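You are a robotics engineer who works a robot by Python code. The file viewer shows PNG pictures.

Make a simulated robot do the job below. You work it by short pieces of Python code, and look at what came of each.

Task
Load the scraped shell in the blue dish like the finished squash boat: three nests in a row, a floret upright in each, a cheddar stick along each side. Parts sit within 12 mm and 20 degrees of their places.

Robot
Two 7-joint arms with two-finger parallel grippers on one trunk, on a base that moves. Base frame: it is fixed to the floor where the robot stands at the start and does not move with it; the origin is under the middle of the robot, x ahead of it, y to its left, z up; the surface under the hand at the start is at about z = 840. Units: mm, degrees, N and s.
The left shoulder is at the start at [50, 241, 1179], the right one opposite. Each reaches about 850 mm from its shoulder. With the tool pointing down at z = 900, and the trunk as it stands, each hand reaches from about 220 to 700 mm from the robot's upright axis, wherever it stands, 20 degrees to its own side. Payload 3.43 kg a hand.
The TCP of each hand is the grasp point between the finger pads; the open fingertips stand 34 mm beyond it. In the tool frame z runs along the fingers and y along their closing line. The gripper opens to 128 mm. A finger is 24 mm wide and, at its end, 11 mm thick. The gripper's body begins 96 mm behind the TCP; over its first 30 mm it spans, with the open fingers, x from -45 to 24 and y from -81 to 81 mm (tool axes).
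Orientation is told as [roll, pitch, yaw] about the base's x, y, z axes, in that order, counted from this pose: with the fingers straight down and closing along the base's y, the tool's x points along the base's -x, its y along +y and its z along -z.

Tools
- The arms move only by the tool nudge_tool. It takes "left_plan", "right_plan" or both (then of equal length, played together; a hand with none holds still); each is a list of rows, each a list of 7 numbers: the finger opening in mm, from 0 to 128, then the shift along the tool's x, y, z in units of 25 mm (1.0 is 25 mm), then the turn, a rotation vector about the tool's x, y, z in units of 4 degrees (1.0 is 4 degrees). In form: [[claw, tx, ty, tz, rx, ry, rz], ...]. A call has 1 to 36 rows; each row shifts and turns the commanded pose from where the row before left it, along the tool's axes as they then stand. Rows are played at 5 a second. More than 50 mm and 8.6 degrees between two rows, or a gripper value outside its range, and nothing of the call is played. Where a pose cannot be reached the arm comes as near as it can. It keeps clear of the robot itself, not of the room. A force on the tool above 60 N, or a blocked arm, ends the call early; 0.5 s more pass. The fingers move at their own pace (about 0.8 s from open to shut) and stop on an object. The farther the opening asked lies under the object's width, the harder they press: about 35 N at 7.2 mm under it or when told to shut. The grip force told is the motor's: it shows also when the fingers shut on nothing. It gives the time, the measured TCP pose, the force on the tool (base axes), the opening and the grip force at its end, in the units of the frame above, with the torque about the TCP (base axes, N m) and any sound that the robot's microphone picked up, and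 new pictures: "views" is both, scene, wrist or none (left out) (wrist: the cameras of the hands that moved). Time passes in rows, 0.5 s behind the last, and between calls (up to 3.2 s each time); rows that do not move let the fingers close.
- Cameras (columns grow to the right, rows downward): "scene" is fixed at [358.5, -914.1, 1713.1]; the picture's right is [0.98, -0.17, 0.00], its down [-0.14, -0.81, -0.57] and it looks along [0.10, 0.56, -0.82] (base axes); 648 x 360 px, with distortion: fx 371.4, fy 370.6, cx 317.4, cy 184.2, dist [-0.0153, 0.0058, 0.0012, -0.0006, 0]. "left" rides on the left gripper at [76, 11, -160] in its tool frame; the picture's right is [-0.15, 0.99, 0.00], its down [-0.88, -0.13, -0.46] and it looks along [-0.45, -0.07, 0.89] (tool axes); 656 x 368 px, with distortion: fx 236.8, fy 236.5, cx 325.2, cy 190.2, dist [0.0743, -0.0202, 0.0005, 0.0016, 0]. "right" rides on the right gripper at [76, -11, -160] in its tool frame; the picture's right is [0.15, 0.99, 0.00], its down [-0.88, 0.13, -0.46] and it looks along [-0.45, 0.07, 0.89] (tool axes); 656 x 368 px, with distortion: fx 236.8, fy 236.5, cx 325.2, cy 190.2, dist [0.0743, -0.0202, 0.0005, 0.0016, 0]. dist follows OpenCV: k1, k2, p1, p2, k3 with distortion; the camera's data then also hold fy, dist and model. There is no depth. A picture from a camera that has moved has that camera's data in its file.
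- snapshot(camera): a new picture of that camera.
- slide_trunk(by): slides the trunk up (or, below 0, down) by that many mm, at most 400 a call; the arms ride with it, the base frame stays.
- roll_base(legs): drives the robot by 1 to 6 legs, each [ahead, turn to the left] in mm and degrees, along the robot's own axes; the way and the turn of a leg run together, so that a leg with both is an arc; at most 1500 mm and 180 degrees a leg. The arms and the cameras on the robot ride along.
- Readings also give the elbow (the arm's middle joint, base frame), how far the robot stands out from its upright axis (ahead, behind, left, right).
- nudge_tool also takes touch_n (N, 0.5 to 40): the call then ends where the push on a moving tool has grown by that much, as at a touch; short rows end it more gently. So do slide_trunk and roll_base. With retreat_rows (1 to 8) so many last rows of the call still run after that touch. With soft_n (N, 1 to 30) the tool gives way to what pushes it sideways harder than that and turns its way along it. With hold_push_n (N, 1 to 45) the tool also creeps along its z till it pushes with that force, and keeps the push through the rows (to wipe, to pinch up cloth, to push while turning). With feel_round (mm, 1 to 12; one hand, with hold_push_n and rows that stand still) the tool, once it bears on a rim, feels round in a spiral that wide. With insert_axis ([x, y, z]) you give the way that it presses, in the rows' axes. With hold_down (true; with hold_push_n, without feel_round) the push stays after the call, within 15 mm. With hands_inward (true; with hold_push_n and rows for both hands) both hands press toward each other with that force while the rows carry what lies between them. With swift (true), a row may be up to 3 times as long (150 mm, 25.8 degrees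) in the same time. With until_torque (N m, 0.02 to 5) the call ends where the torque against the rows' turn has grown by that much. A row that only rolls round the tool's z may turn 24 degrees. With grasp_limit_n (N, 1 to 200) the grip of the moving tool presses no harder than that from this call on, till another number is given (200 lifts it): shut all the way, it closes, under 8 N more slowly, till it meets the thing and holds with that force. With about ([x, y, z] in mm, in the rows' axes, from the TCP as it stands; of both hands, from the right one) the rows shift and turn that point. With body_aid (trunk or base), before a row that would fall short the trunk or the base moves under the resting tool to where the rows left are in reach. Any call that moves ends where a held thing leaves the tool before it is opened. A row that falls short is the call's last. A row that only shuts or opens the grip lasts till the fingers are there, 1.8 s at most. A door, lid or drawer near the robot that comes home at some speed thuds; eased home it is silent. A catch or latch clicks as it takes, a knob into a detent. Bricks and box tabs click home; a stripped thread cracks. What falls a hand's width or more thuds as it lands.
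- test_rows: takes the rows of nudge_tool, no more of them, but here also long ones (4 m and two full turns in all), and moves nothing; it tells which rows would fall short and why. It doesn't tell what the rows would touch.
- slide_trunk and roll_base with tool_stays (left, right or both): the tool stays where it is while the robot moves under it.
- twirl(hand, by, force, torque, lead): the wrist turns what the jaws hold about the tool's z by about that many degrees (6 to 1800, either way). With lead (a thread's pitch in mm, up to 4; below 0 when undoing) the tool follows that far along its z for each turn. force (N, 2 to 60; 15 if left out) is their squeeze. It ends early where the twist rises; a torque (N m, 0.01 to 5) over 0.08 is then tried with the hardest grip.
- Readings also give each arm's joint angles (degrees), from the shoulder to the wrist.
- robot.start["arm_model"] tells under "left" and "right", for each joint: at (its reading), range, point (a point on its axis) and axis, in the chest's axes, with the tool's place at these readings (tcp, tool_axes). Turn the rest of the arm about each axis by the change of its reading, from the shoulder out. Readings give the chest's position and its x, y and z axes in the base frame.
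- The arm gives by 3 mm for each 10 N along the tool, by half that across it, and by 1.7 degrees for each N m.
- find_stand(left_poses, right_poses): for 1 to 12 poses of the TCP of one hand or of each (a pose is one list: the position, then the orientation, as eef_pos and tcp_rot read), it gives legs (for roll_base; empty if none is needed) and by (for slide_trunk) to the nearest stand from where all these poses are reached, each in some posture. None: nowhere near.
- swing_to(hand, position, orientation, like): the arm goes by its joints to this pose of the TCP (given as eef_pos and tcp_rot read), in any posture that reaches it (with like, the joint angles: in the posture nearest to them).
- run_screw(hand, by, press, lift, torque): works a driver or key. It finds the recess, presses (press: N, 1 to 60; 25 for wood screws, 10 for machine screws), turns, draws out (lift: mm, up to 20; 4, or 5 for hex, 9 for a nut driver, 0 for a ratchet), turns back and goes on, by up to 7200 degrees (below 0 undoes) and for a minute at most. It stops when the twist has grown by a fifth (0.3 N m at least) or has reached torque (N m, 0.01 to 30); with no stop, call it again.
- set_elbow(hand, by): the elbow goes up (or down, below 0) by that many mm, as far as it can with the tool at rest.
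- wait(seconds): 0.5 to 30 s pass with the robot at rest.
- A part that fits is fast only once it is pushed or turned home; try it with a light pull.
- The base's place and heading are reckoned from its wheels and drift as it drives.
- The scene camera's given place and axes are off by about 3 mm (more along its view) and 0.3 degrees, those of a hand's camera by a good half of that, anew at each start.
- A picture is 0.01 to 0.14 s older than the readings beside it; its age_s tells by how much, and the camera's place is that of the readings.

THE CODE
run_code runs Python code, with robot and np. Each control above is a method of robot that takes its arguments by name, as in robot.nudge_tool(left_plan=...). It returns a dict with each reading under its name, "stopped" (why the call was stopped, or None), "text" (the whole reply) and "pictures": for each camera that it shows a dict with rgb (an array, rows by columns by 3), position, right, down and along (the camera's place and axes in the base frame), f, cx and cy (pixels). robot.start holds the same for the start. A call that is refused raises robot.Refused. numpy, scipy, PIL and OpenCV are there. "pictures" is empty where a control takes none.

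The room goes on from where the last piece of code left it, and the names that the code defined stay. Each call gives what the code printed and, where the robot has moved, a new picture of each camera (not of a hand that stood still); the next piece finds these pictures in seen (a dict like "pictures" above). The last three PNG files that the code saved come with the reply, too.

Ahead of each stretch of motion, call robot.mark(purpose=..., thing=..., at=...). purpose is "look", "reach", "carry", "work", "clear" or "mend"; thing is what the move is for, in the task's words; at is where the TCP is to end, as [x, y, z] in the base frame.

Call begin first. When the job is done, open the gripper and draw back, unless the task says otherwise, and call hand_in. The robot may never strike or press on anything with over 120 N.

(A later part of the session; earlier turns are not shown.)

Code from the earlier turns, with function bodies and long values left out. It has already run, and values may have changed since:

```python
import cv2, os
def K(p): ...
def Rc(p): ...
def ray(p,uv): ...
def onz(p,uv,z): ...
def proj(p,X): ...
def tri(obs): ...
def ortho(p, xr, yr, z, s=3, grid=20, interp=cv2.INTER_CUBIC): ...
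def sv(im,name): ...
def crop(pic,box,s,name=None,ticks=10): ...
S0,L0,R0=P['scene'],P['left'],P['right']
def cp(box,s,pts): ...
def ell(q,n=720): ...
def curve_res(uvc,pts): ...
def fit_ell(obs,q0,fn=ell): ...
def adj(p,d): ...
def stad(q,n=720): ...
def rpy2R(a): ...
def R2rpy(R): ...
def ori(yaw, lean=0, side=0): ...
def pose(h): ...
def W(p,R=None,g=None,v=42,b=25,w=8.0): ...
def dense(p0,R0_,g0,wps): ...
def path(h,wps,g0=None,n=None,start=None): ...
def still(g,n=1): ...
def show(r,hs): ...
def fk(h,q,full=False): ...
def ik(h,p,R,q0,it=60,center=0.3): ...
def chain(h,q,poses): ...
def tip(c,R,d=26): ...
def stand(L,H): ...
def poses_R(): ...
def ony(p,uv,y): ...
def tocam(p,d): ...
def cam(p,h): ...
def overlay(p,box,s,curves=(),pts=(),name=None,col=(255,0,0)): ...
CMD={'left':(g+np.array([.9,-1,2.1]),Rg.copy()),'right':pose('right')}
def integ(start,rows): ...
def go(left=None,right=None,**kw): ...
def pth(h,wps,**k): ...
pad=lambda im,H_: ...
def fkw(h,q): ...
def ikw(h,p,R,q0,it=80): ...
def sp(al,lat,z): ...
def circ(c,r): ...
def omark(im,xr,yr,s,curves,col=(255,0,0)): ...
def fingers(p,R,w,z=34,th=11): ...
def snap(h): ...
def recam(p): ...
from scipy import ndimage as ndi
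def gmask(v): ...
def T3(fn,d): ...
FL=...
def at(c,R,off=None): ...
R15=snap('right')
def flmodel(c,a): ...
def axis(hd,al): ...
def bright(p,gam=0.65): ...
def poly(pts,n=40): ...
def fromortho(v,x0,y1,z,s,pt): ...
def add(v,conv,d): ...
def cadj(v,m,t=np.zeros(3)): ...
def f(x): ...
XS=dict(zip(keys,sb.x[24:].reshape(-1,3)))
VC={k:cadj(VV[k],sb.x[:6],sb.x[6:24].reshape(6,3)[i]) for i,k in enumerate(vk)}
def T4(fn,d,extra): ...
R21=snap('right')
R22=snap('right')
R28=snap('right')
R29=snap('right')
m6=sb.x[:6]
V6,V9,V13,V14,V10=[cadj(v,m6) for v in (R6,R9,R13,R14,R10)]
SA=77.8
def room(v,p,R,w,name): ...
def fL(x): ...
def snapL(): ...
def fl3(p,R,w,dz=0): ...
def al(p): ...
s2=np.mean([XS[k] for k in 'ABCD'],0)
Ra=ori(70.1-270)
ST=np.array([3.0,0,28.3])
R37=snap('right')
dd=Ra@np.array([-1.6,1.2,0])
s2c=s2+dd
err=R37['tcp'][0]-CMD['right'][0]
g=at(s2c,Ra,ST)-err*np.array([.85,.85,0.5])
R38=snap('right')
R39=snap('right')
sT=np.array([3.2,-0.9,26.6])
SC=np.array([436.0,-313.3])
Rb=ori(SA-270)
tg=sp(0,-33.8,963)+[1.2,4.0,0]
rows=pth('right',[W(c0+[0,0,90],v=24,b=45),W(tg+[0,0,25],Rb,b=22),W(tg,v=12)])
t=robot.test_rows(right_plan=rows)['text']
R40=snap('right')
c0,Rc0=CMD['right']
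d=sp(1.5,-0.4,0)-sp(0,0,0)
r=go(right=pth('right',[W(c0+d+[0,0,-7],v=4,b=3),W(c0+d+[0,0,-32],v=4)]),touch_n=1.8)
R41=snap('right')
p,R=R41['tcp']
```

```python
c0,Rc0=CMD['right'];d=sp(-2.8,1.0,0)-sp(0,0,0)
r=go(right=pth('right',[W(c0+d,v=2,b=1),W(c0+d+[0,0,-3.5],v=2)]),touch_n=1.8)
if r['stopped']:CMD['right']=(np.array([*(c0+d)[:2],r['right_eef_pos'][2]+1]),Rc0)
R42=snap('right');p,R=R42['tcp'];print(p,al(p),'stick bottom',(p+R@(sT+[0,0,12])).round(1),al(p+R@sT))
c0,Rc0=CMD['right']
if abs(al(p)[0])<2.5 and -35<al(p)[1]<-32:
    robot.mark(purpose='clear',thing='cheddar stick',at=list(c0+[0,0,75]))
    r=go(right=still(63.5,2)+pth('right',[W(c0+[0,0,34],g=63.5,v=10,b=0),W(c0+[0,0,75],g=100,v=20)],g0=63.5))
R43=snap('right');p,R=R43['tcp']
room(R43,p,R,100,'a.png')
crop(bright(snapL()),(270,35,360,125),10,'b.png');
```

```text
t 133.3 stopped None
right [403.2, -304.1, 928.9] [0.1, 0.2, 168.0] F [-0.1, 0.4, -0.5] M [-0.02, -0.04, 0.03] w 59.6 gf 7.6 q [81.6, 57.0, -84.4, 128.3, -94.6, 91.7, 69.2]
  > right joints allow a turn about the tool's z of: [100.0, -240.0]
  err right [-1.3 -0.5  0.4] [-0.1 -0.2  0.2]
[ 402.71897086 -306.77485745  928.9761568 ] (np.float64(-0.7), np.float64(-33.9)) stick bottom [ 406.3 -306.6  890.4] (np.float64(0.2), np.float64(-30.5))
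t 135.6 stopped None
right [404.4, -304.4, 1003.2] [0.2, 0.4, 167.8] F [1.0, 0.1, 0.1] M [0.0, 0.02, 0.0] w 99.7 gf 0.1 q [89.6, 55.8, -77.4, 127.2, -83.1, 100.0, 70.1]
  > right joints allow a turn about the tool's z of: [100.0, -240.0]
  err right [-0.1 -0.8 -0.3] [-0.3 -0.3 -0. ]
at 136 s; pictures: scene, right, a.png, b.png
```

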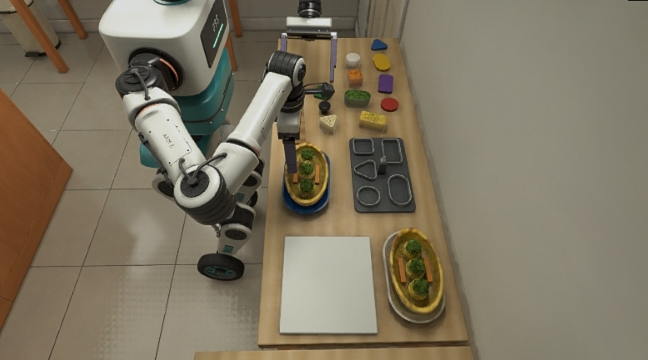

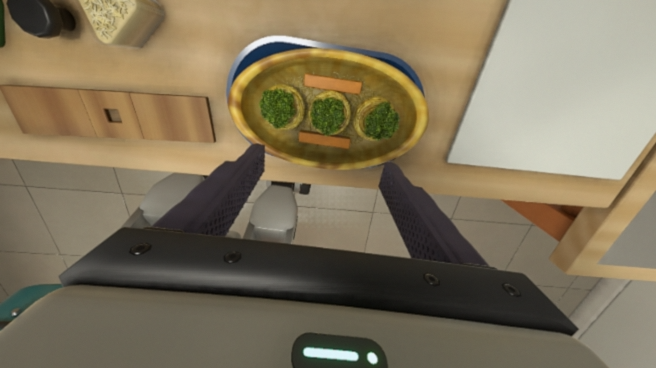

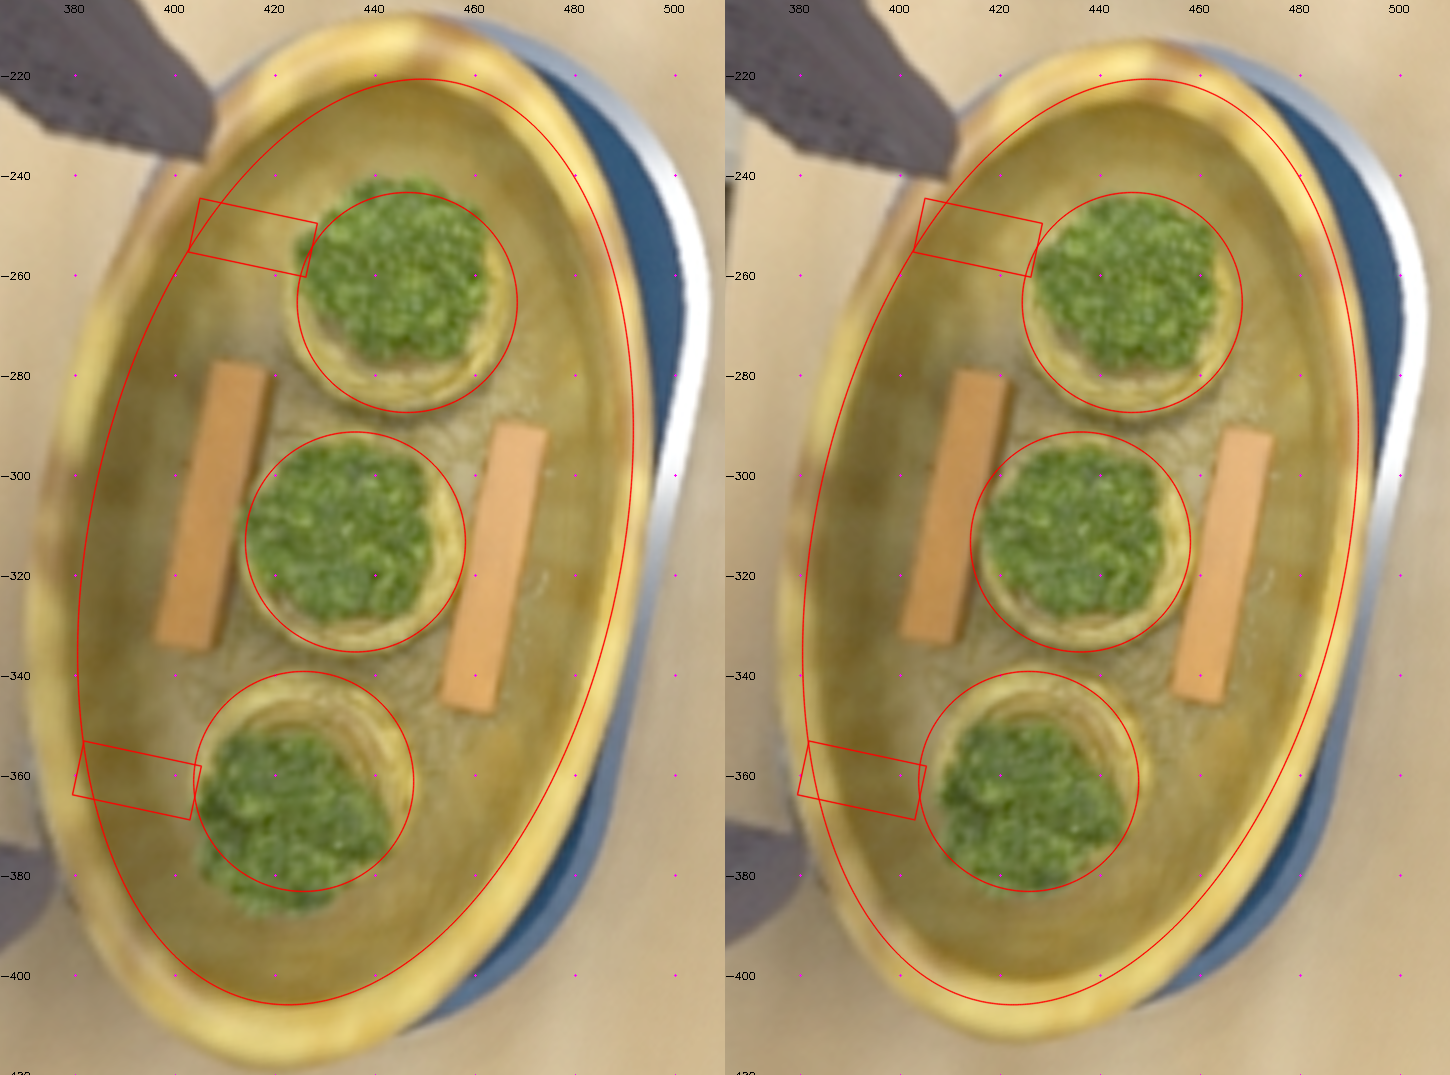

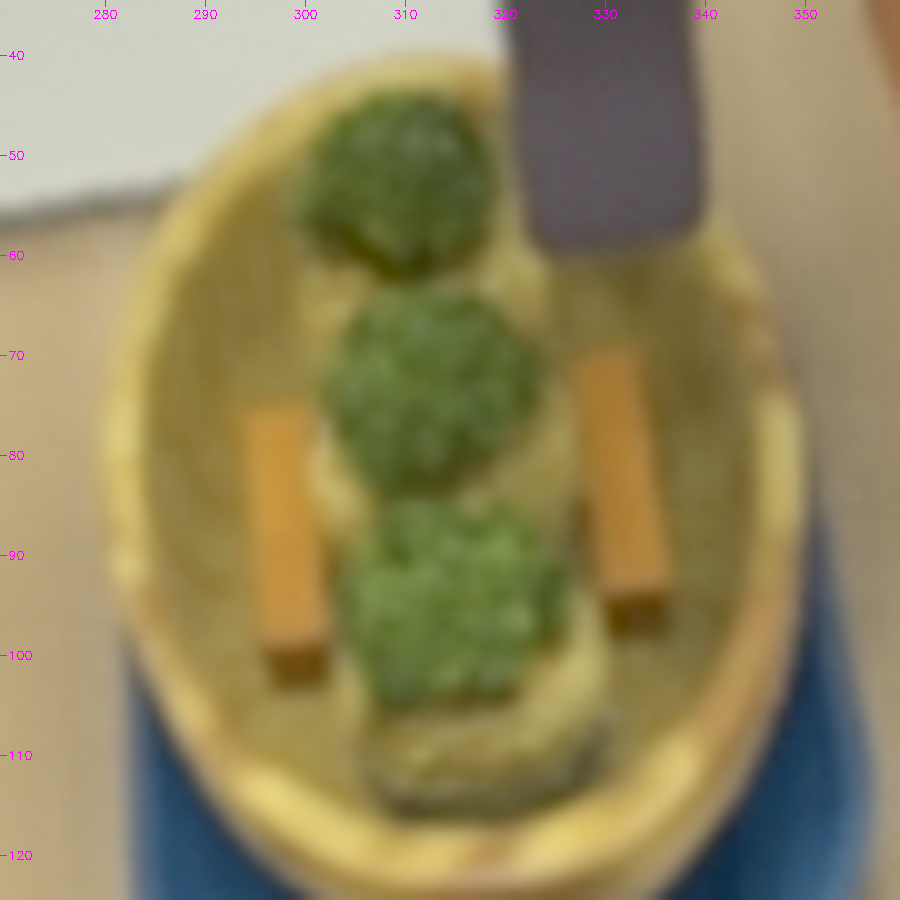

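```python
def gm(v,thr=1.0):
    a=cv2.GaussianBlur(cv2.resize(v['rgb'],None,fx=3,fy=3,interpolation=cv2.INTER_CUBIC).astype(np.float32),(0,0),1.2)
    r,g,b=a[...,0],a[...,1],a[...,2]
    return ndi.binary_fill_holes(ndi.binary_closing(((g-b)/(g+12)>0.25)&(g>r*thr),iterations=2))
c1,a1=FL['F1'][0],axis(-9,21)
HV={'R3':VC['R3'],'R5':VC['R5'],'R7':VC['R7'],'R9':VC['R9'],'R6':V6,'R10':V10,'R15':cadj(R15,m6),'R20':VC['R20'],'R21':R21}
u1=np.cross([0,0,1],a1);u1/=np.linalg.norm(u1);B1=np.c_[u1,np.cross(a1,u1),a1]
gx=np.arange(-24,24.1,.8);gz=np.arange(-34,18,.8)
G=np.stack(np.meshgrid(gx,gx,gz,indexing='ij'),-1);Vw=c1+G.reshape(-1,3)@B1.T
SD={}
for k,v in HV.items():
    m=gm(v);SD[k]=(ndi.distance_transform_edt(~m)-ndi.distance_transform_edt(m))/3*np.linalg.norm(v['position']-c1)/v['f']
def sdv(k,X):
    uv=(proj(HV[k],X)+.5)*3-.5;return ndi.map_coordinates(SD[k],[uv[:,1],uv[:,0]],order=1,cval=-5)
D=np.array([sdv(k,Vw) for k in HV])
occ=((np.maximum(D,0)**2).sum(0)<0.8)&(Vw[:,2]>846)
occ3=occ.reshape(G.shape[:3]);surf=occ3&~ndi.binary_erosion(occ3)
HP=G[surf];print(len(HP),HP.min(0),HP.max(0))
im=np.full((420,1260,3),255,np.uint8)
for j,(i0,i1) in enumerate(((0,2),(1,2),(0,1))):
    for a in HP: cv2.circle(im,(int(210+420*j+a[i0]*7),int((140 if i1==2 else 210)-a[i1]*7)),2,(0,120,0),-1)
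sv(im,'a.png')
FV={'R20':VC['R20'],'R22':R22,'R28':R28,'R29':R29,'R41':R41,'R43':R43}
c3=np.array([426,-365,909.]);tiles=[]
for k,v in FV.items():
    uv=proj(v,c3);b=(int(uv[0])-45,int(uv[1])-45,int(uv[0])+45,int(uv[1])+45)
    t=crop(bright(v),b,6,ticks=0);m=gm(v,1.05)[max(b[1],0)*3:b[3]*3,b[0]*3:b[2]*3]
    cs,_=cv2.findContours(cv2.resize(m.astype(np.uint8),None,fx=2,fy=2),cv2.RETR_EXTERNAL,cv2.CHAIN_APPROX_NONE);cv2.drawContours(t,cs,-1,(255,0,0),1)
    cv2.putText(t,k,(5,20),0,.6,(0,0,255),2);tiles.append(t)
sv(np.vstack([np.hstack(tiles[:3]),np.hstack(tiles[3:])]),'b.png')
```

```text
5326 [-17.6 -20.  -31.6] [19.2 18.4 10.8]
at 136 s; pictures: a.png, b.png
```

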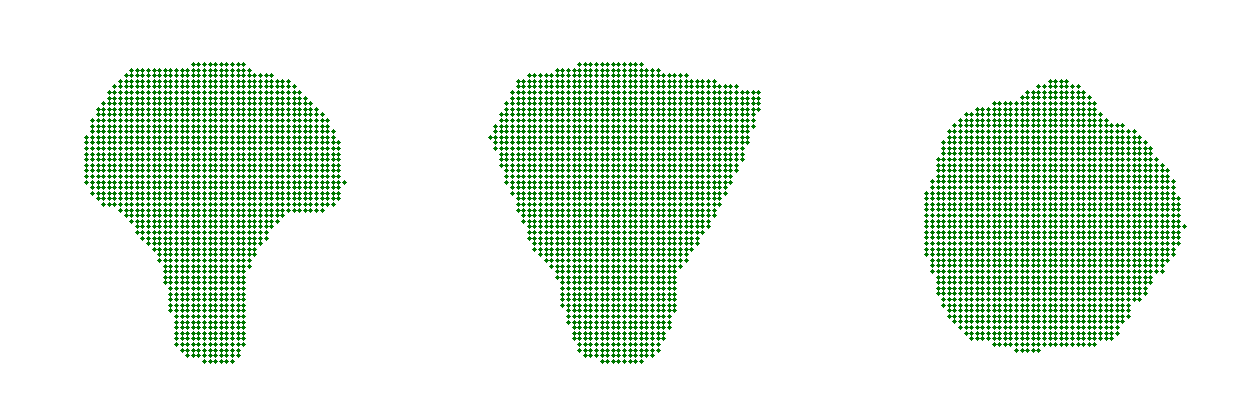

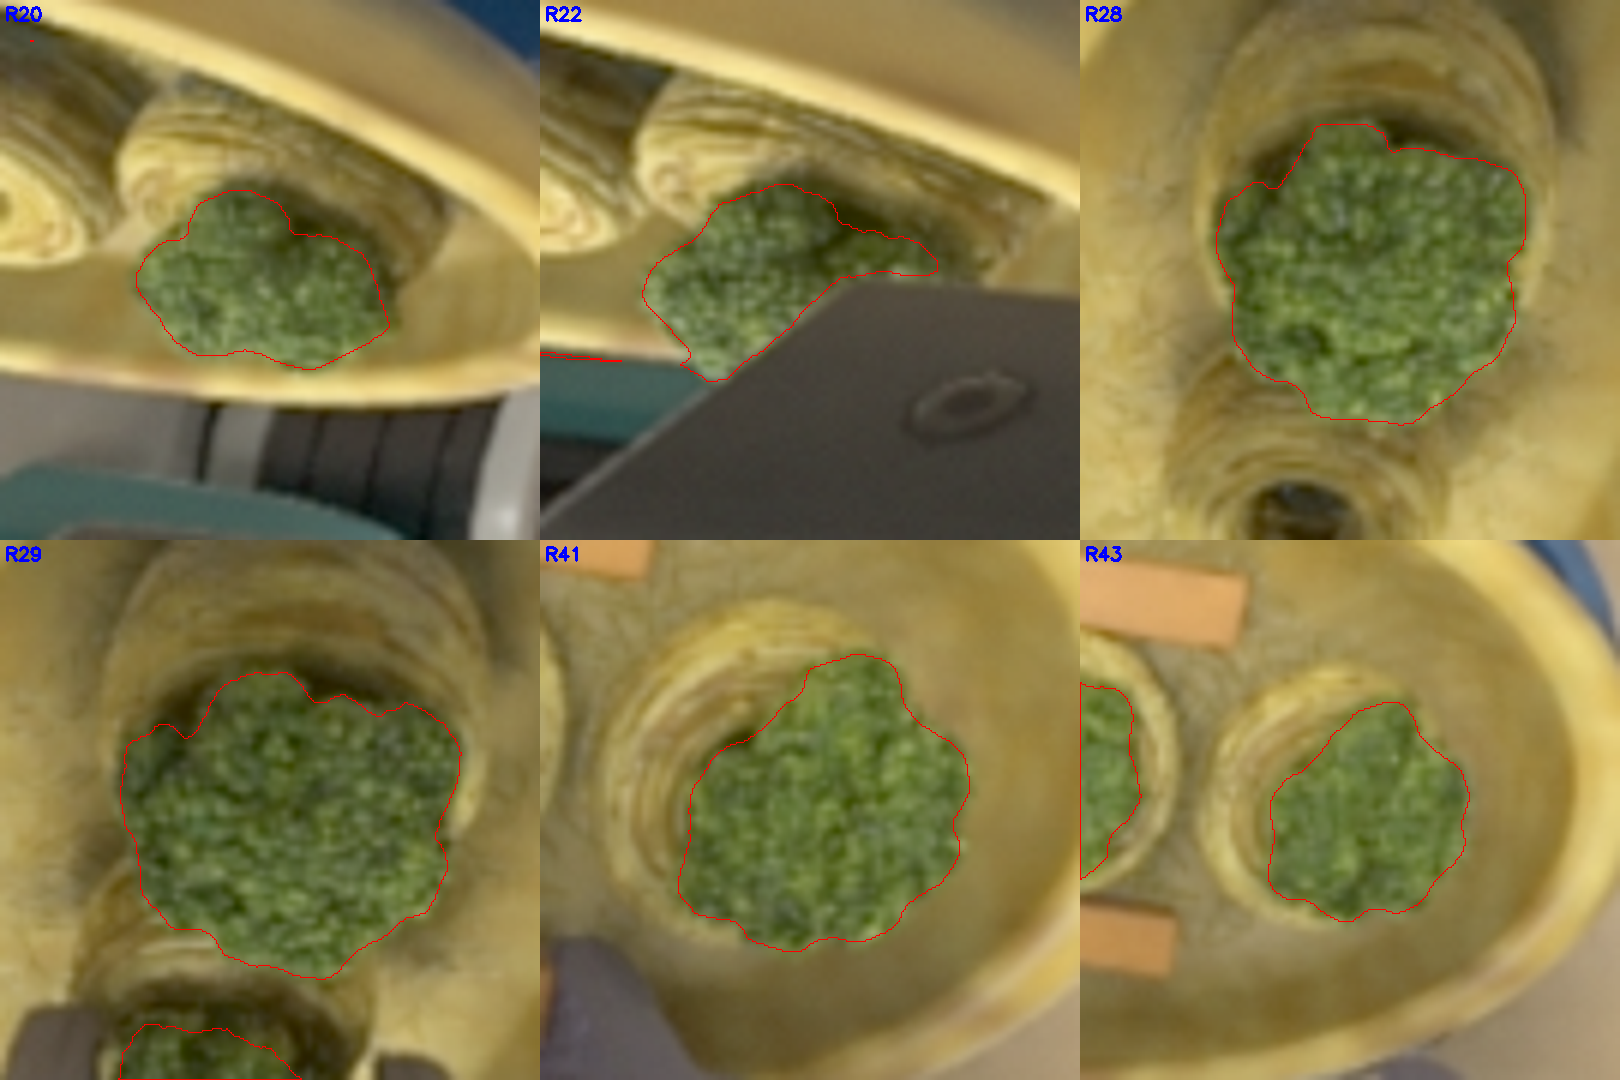

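```python
def centroid(v,c):
    m=gm(v,1.05);lab,n=ndi.label(m);uv=(proj(v,c)+.5)*3-.5;l=lab[int(uv[1]),int(uv[0])]
    yy,xx=np.nonzero(lab==l);pts=(np.c_[xx,yy]+.5)/3-.5
    d=ray(v,pts);w=(d@Rc(v)[2])**3;dm=(d*w[:,None]).sum(0);dm/=np.linalg.norm(dm)
    return proj(v,v['position']+dm*200)
for nm,c_,vs in (('right',[426,-365,909.],[VC['R20'],R28,R29,R40,R41]),):
    print(nm,tri([(v,centroid(v,np.array(c_))) for v in vs]))
tiles=[]
for v in (R40,R41,R43):
    row=[]
    for k,c_ in ((1,[446,-262,909.]),(0,[436,-312,909.]),(-1,[426,-365,909.])):
        cc=onz(v,centroid(v,np.array(c_)),908)
        xr_,yr_=(c_[0]-30,c_[0]+30),(c_[1]-28,c_[1]+32)
        # nest outline: yellow ring seen at its shoulder
        im=ortho(bright(v),xr_,yr_,899,7,grid=10);row.append(im);print(k,cc.round(1),end='  ')
    print();tiles.append(np.hstack(row))
sv(np.vstack(tiles),'a.png')
```

```text
right (array([ 425.47344321, -365.4332133 ,  910.59717604]), [array([1.3, 0.1]), array([-2.1,  0.2]), array([-1.6, -0.5]), array([-0.9,  1.5]), array([-0.2,  1.2])])
1 [ 446.6 -261.7  908. ]  0 [ 437.8 -311.5  908. ]  -1 [ 426.  -366.8  908. ]  
1 [ 447.1 -261.4  908. ]  0 [ 437.2 -311.   908. ]  -1 [ 425.6 -366.3  908. ]  
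1 [ 446.1 -261.   908. ]  0 [ 435.3 -311.3  908. ]  -1 [ 424.5 -367.   908. ]
at 136 s; pictures: a.png
```

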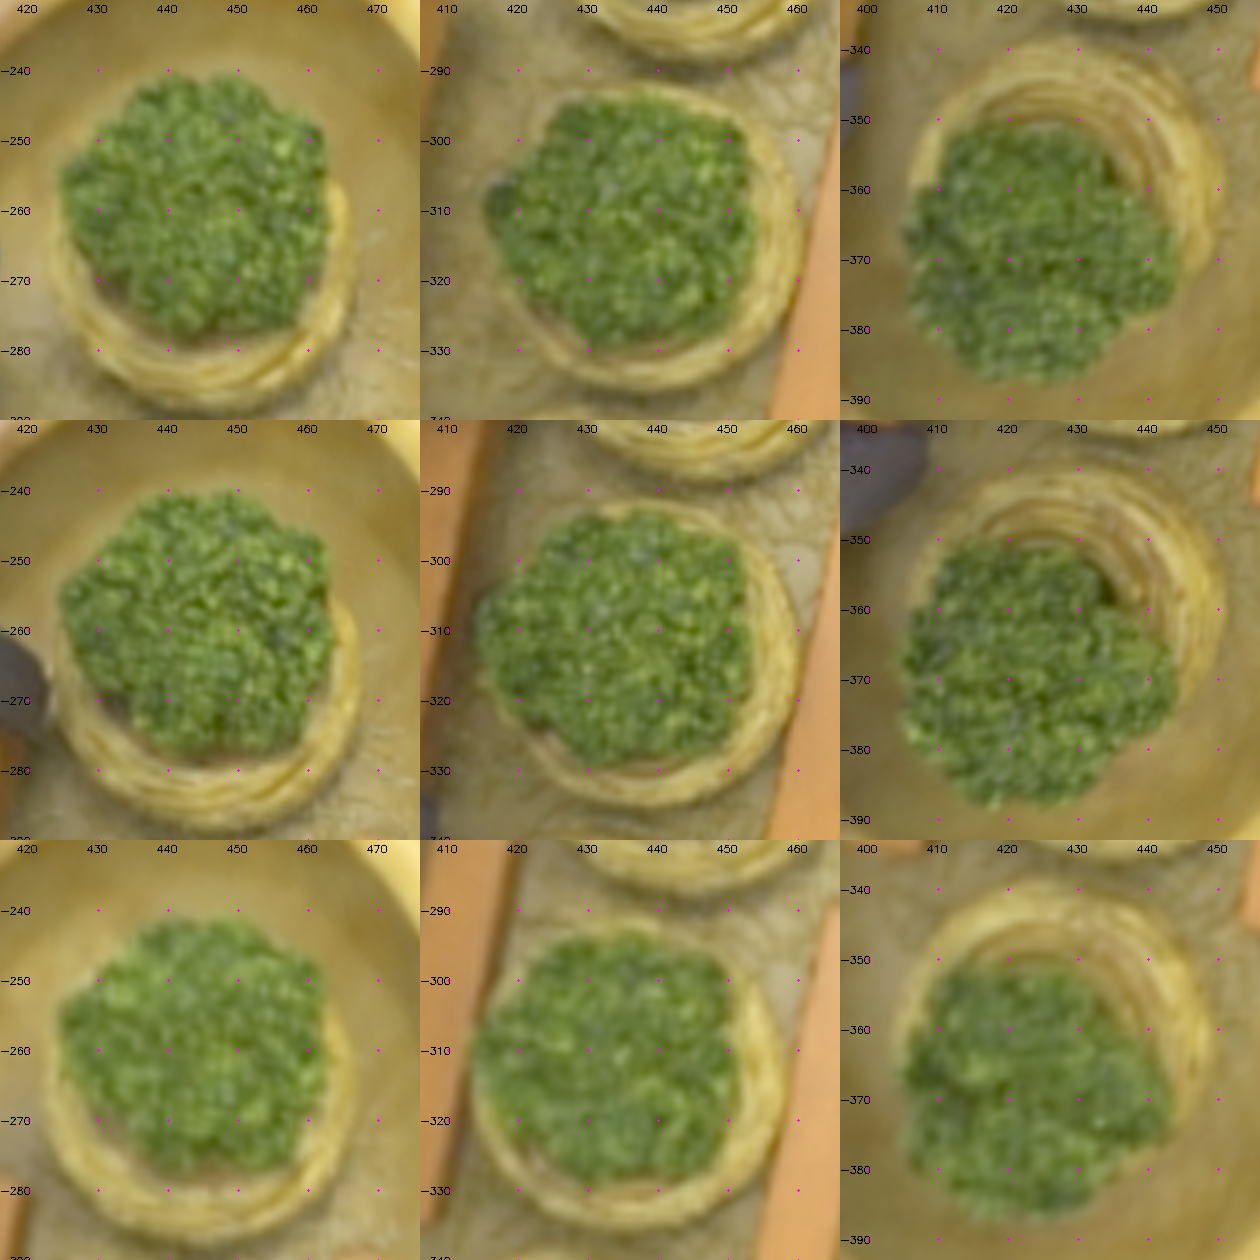

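```python
c0,Rc0=CMD['right'];endp=c0+[-25,5,60]
rows=pth('right',[W(endp,g=128,v=22)])
t=robot.test_rows(right_plan=rows)['text'];print(t)
if 'short' not in t:
    robot.mark(purpose='clear',thing='loaded shell',at=list(endp))
    r=go(right=rows)
Rf=snap('right');Sf=snap('scene')
xr,yr=(360,510),(-430,-195)
t_=np.radians(SA)
def rect(a,l,z): return [sp(a+i*29.75,l+j*6,z) for i,j in ((1,1),(1,-1),(-1,-1),(-1,1))]
SC=np.array([434.3,-313.3])
a=omark(ortho(bright(Rf),xr,yr,893,4),xr,yr,4,[ell(np.array([*SC,893,105.5,59.6,SA]))]+[circ(sp(a,0,893),22) for a in (48.5,0,-48.5)]+[rect(0,31,888),rect(0,-31,888)])
b=ortho(bright(Sf),xr,yr,897,4);c_=ortho(bright(Sf),(565,715),(-748,-513),897,4)
sv(np.hstack([a,b,c_]),'a.png')
sv(np.hstack([crop(S0,(255,25,475,350),3,ticks=0),crop(Sf,(255,25,475,350),3,ticks=0)]),'b.png')
```

```text
every row is in reach
t 136.9 stopped None
right [379.3, -298.3, 1062.5] [0.2, 0.4, 167.9] F [0.5, -0.3, -0.6] M [-0.01, -0.01, -0.02] w 127.6 gf 0.0 q [96.5, 55.8, -71.4, 128.8, -72.0, 106.1, 74.2]
  > right joints allow a turn about the tool's z of: [100.0, -240.0]
  err right [-0.2  0.3 -1. ] [-0.3 -0.3  0.1]
at 137 s; pictures: scene, right, a.png, b.png
```

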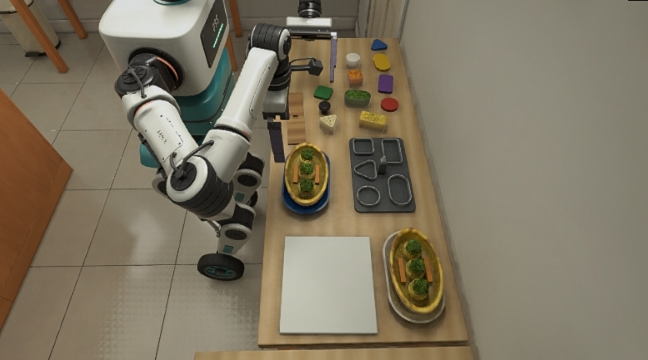

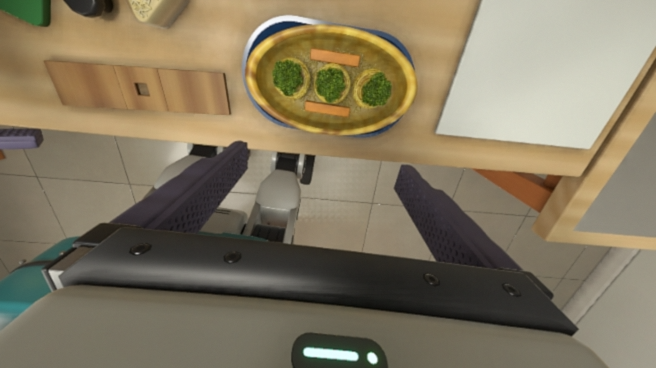

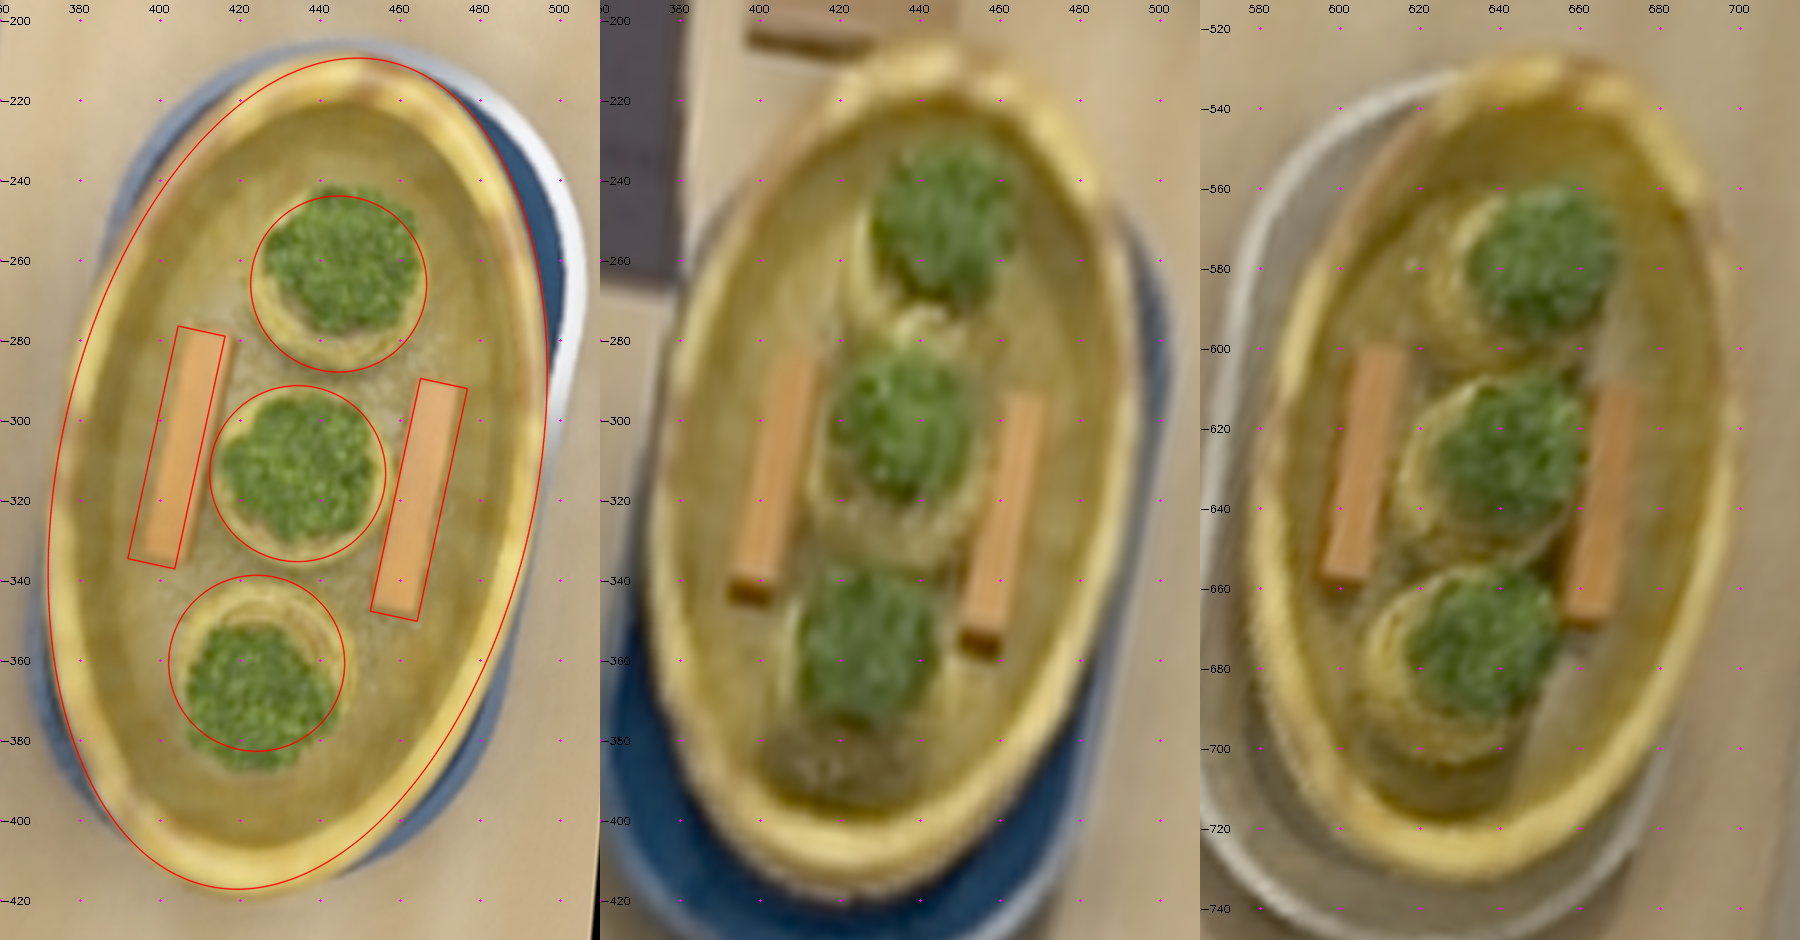

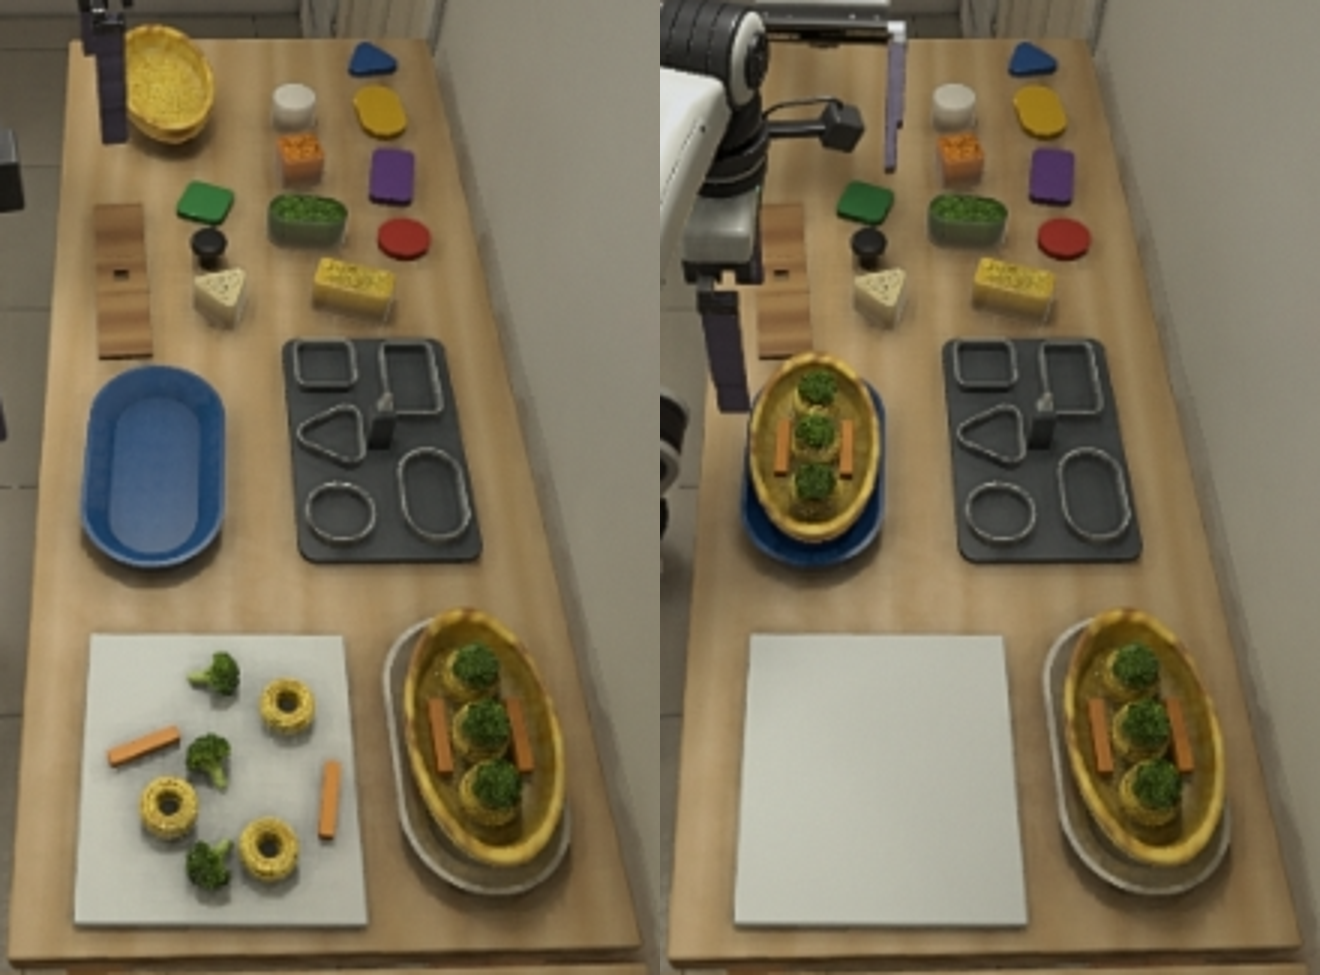

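Request:
hand_in()

```text
Handed in.
```

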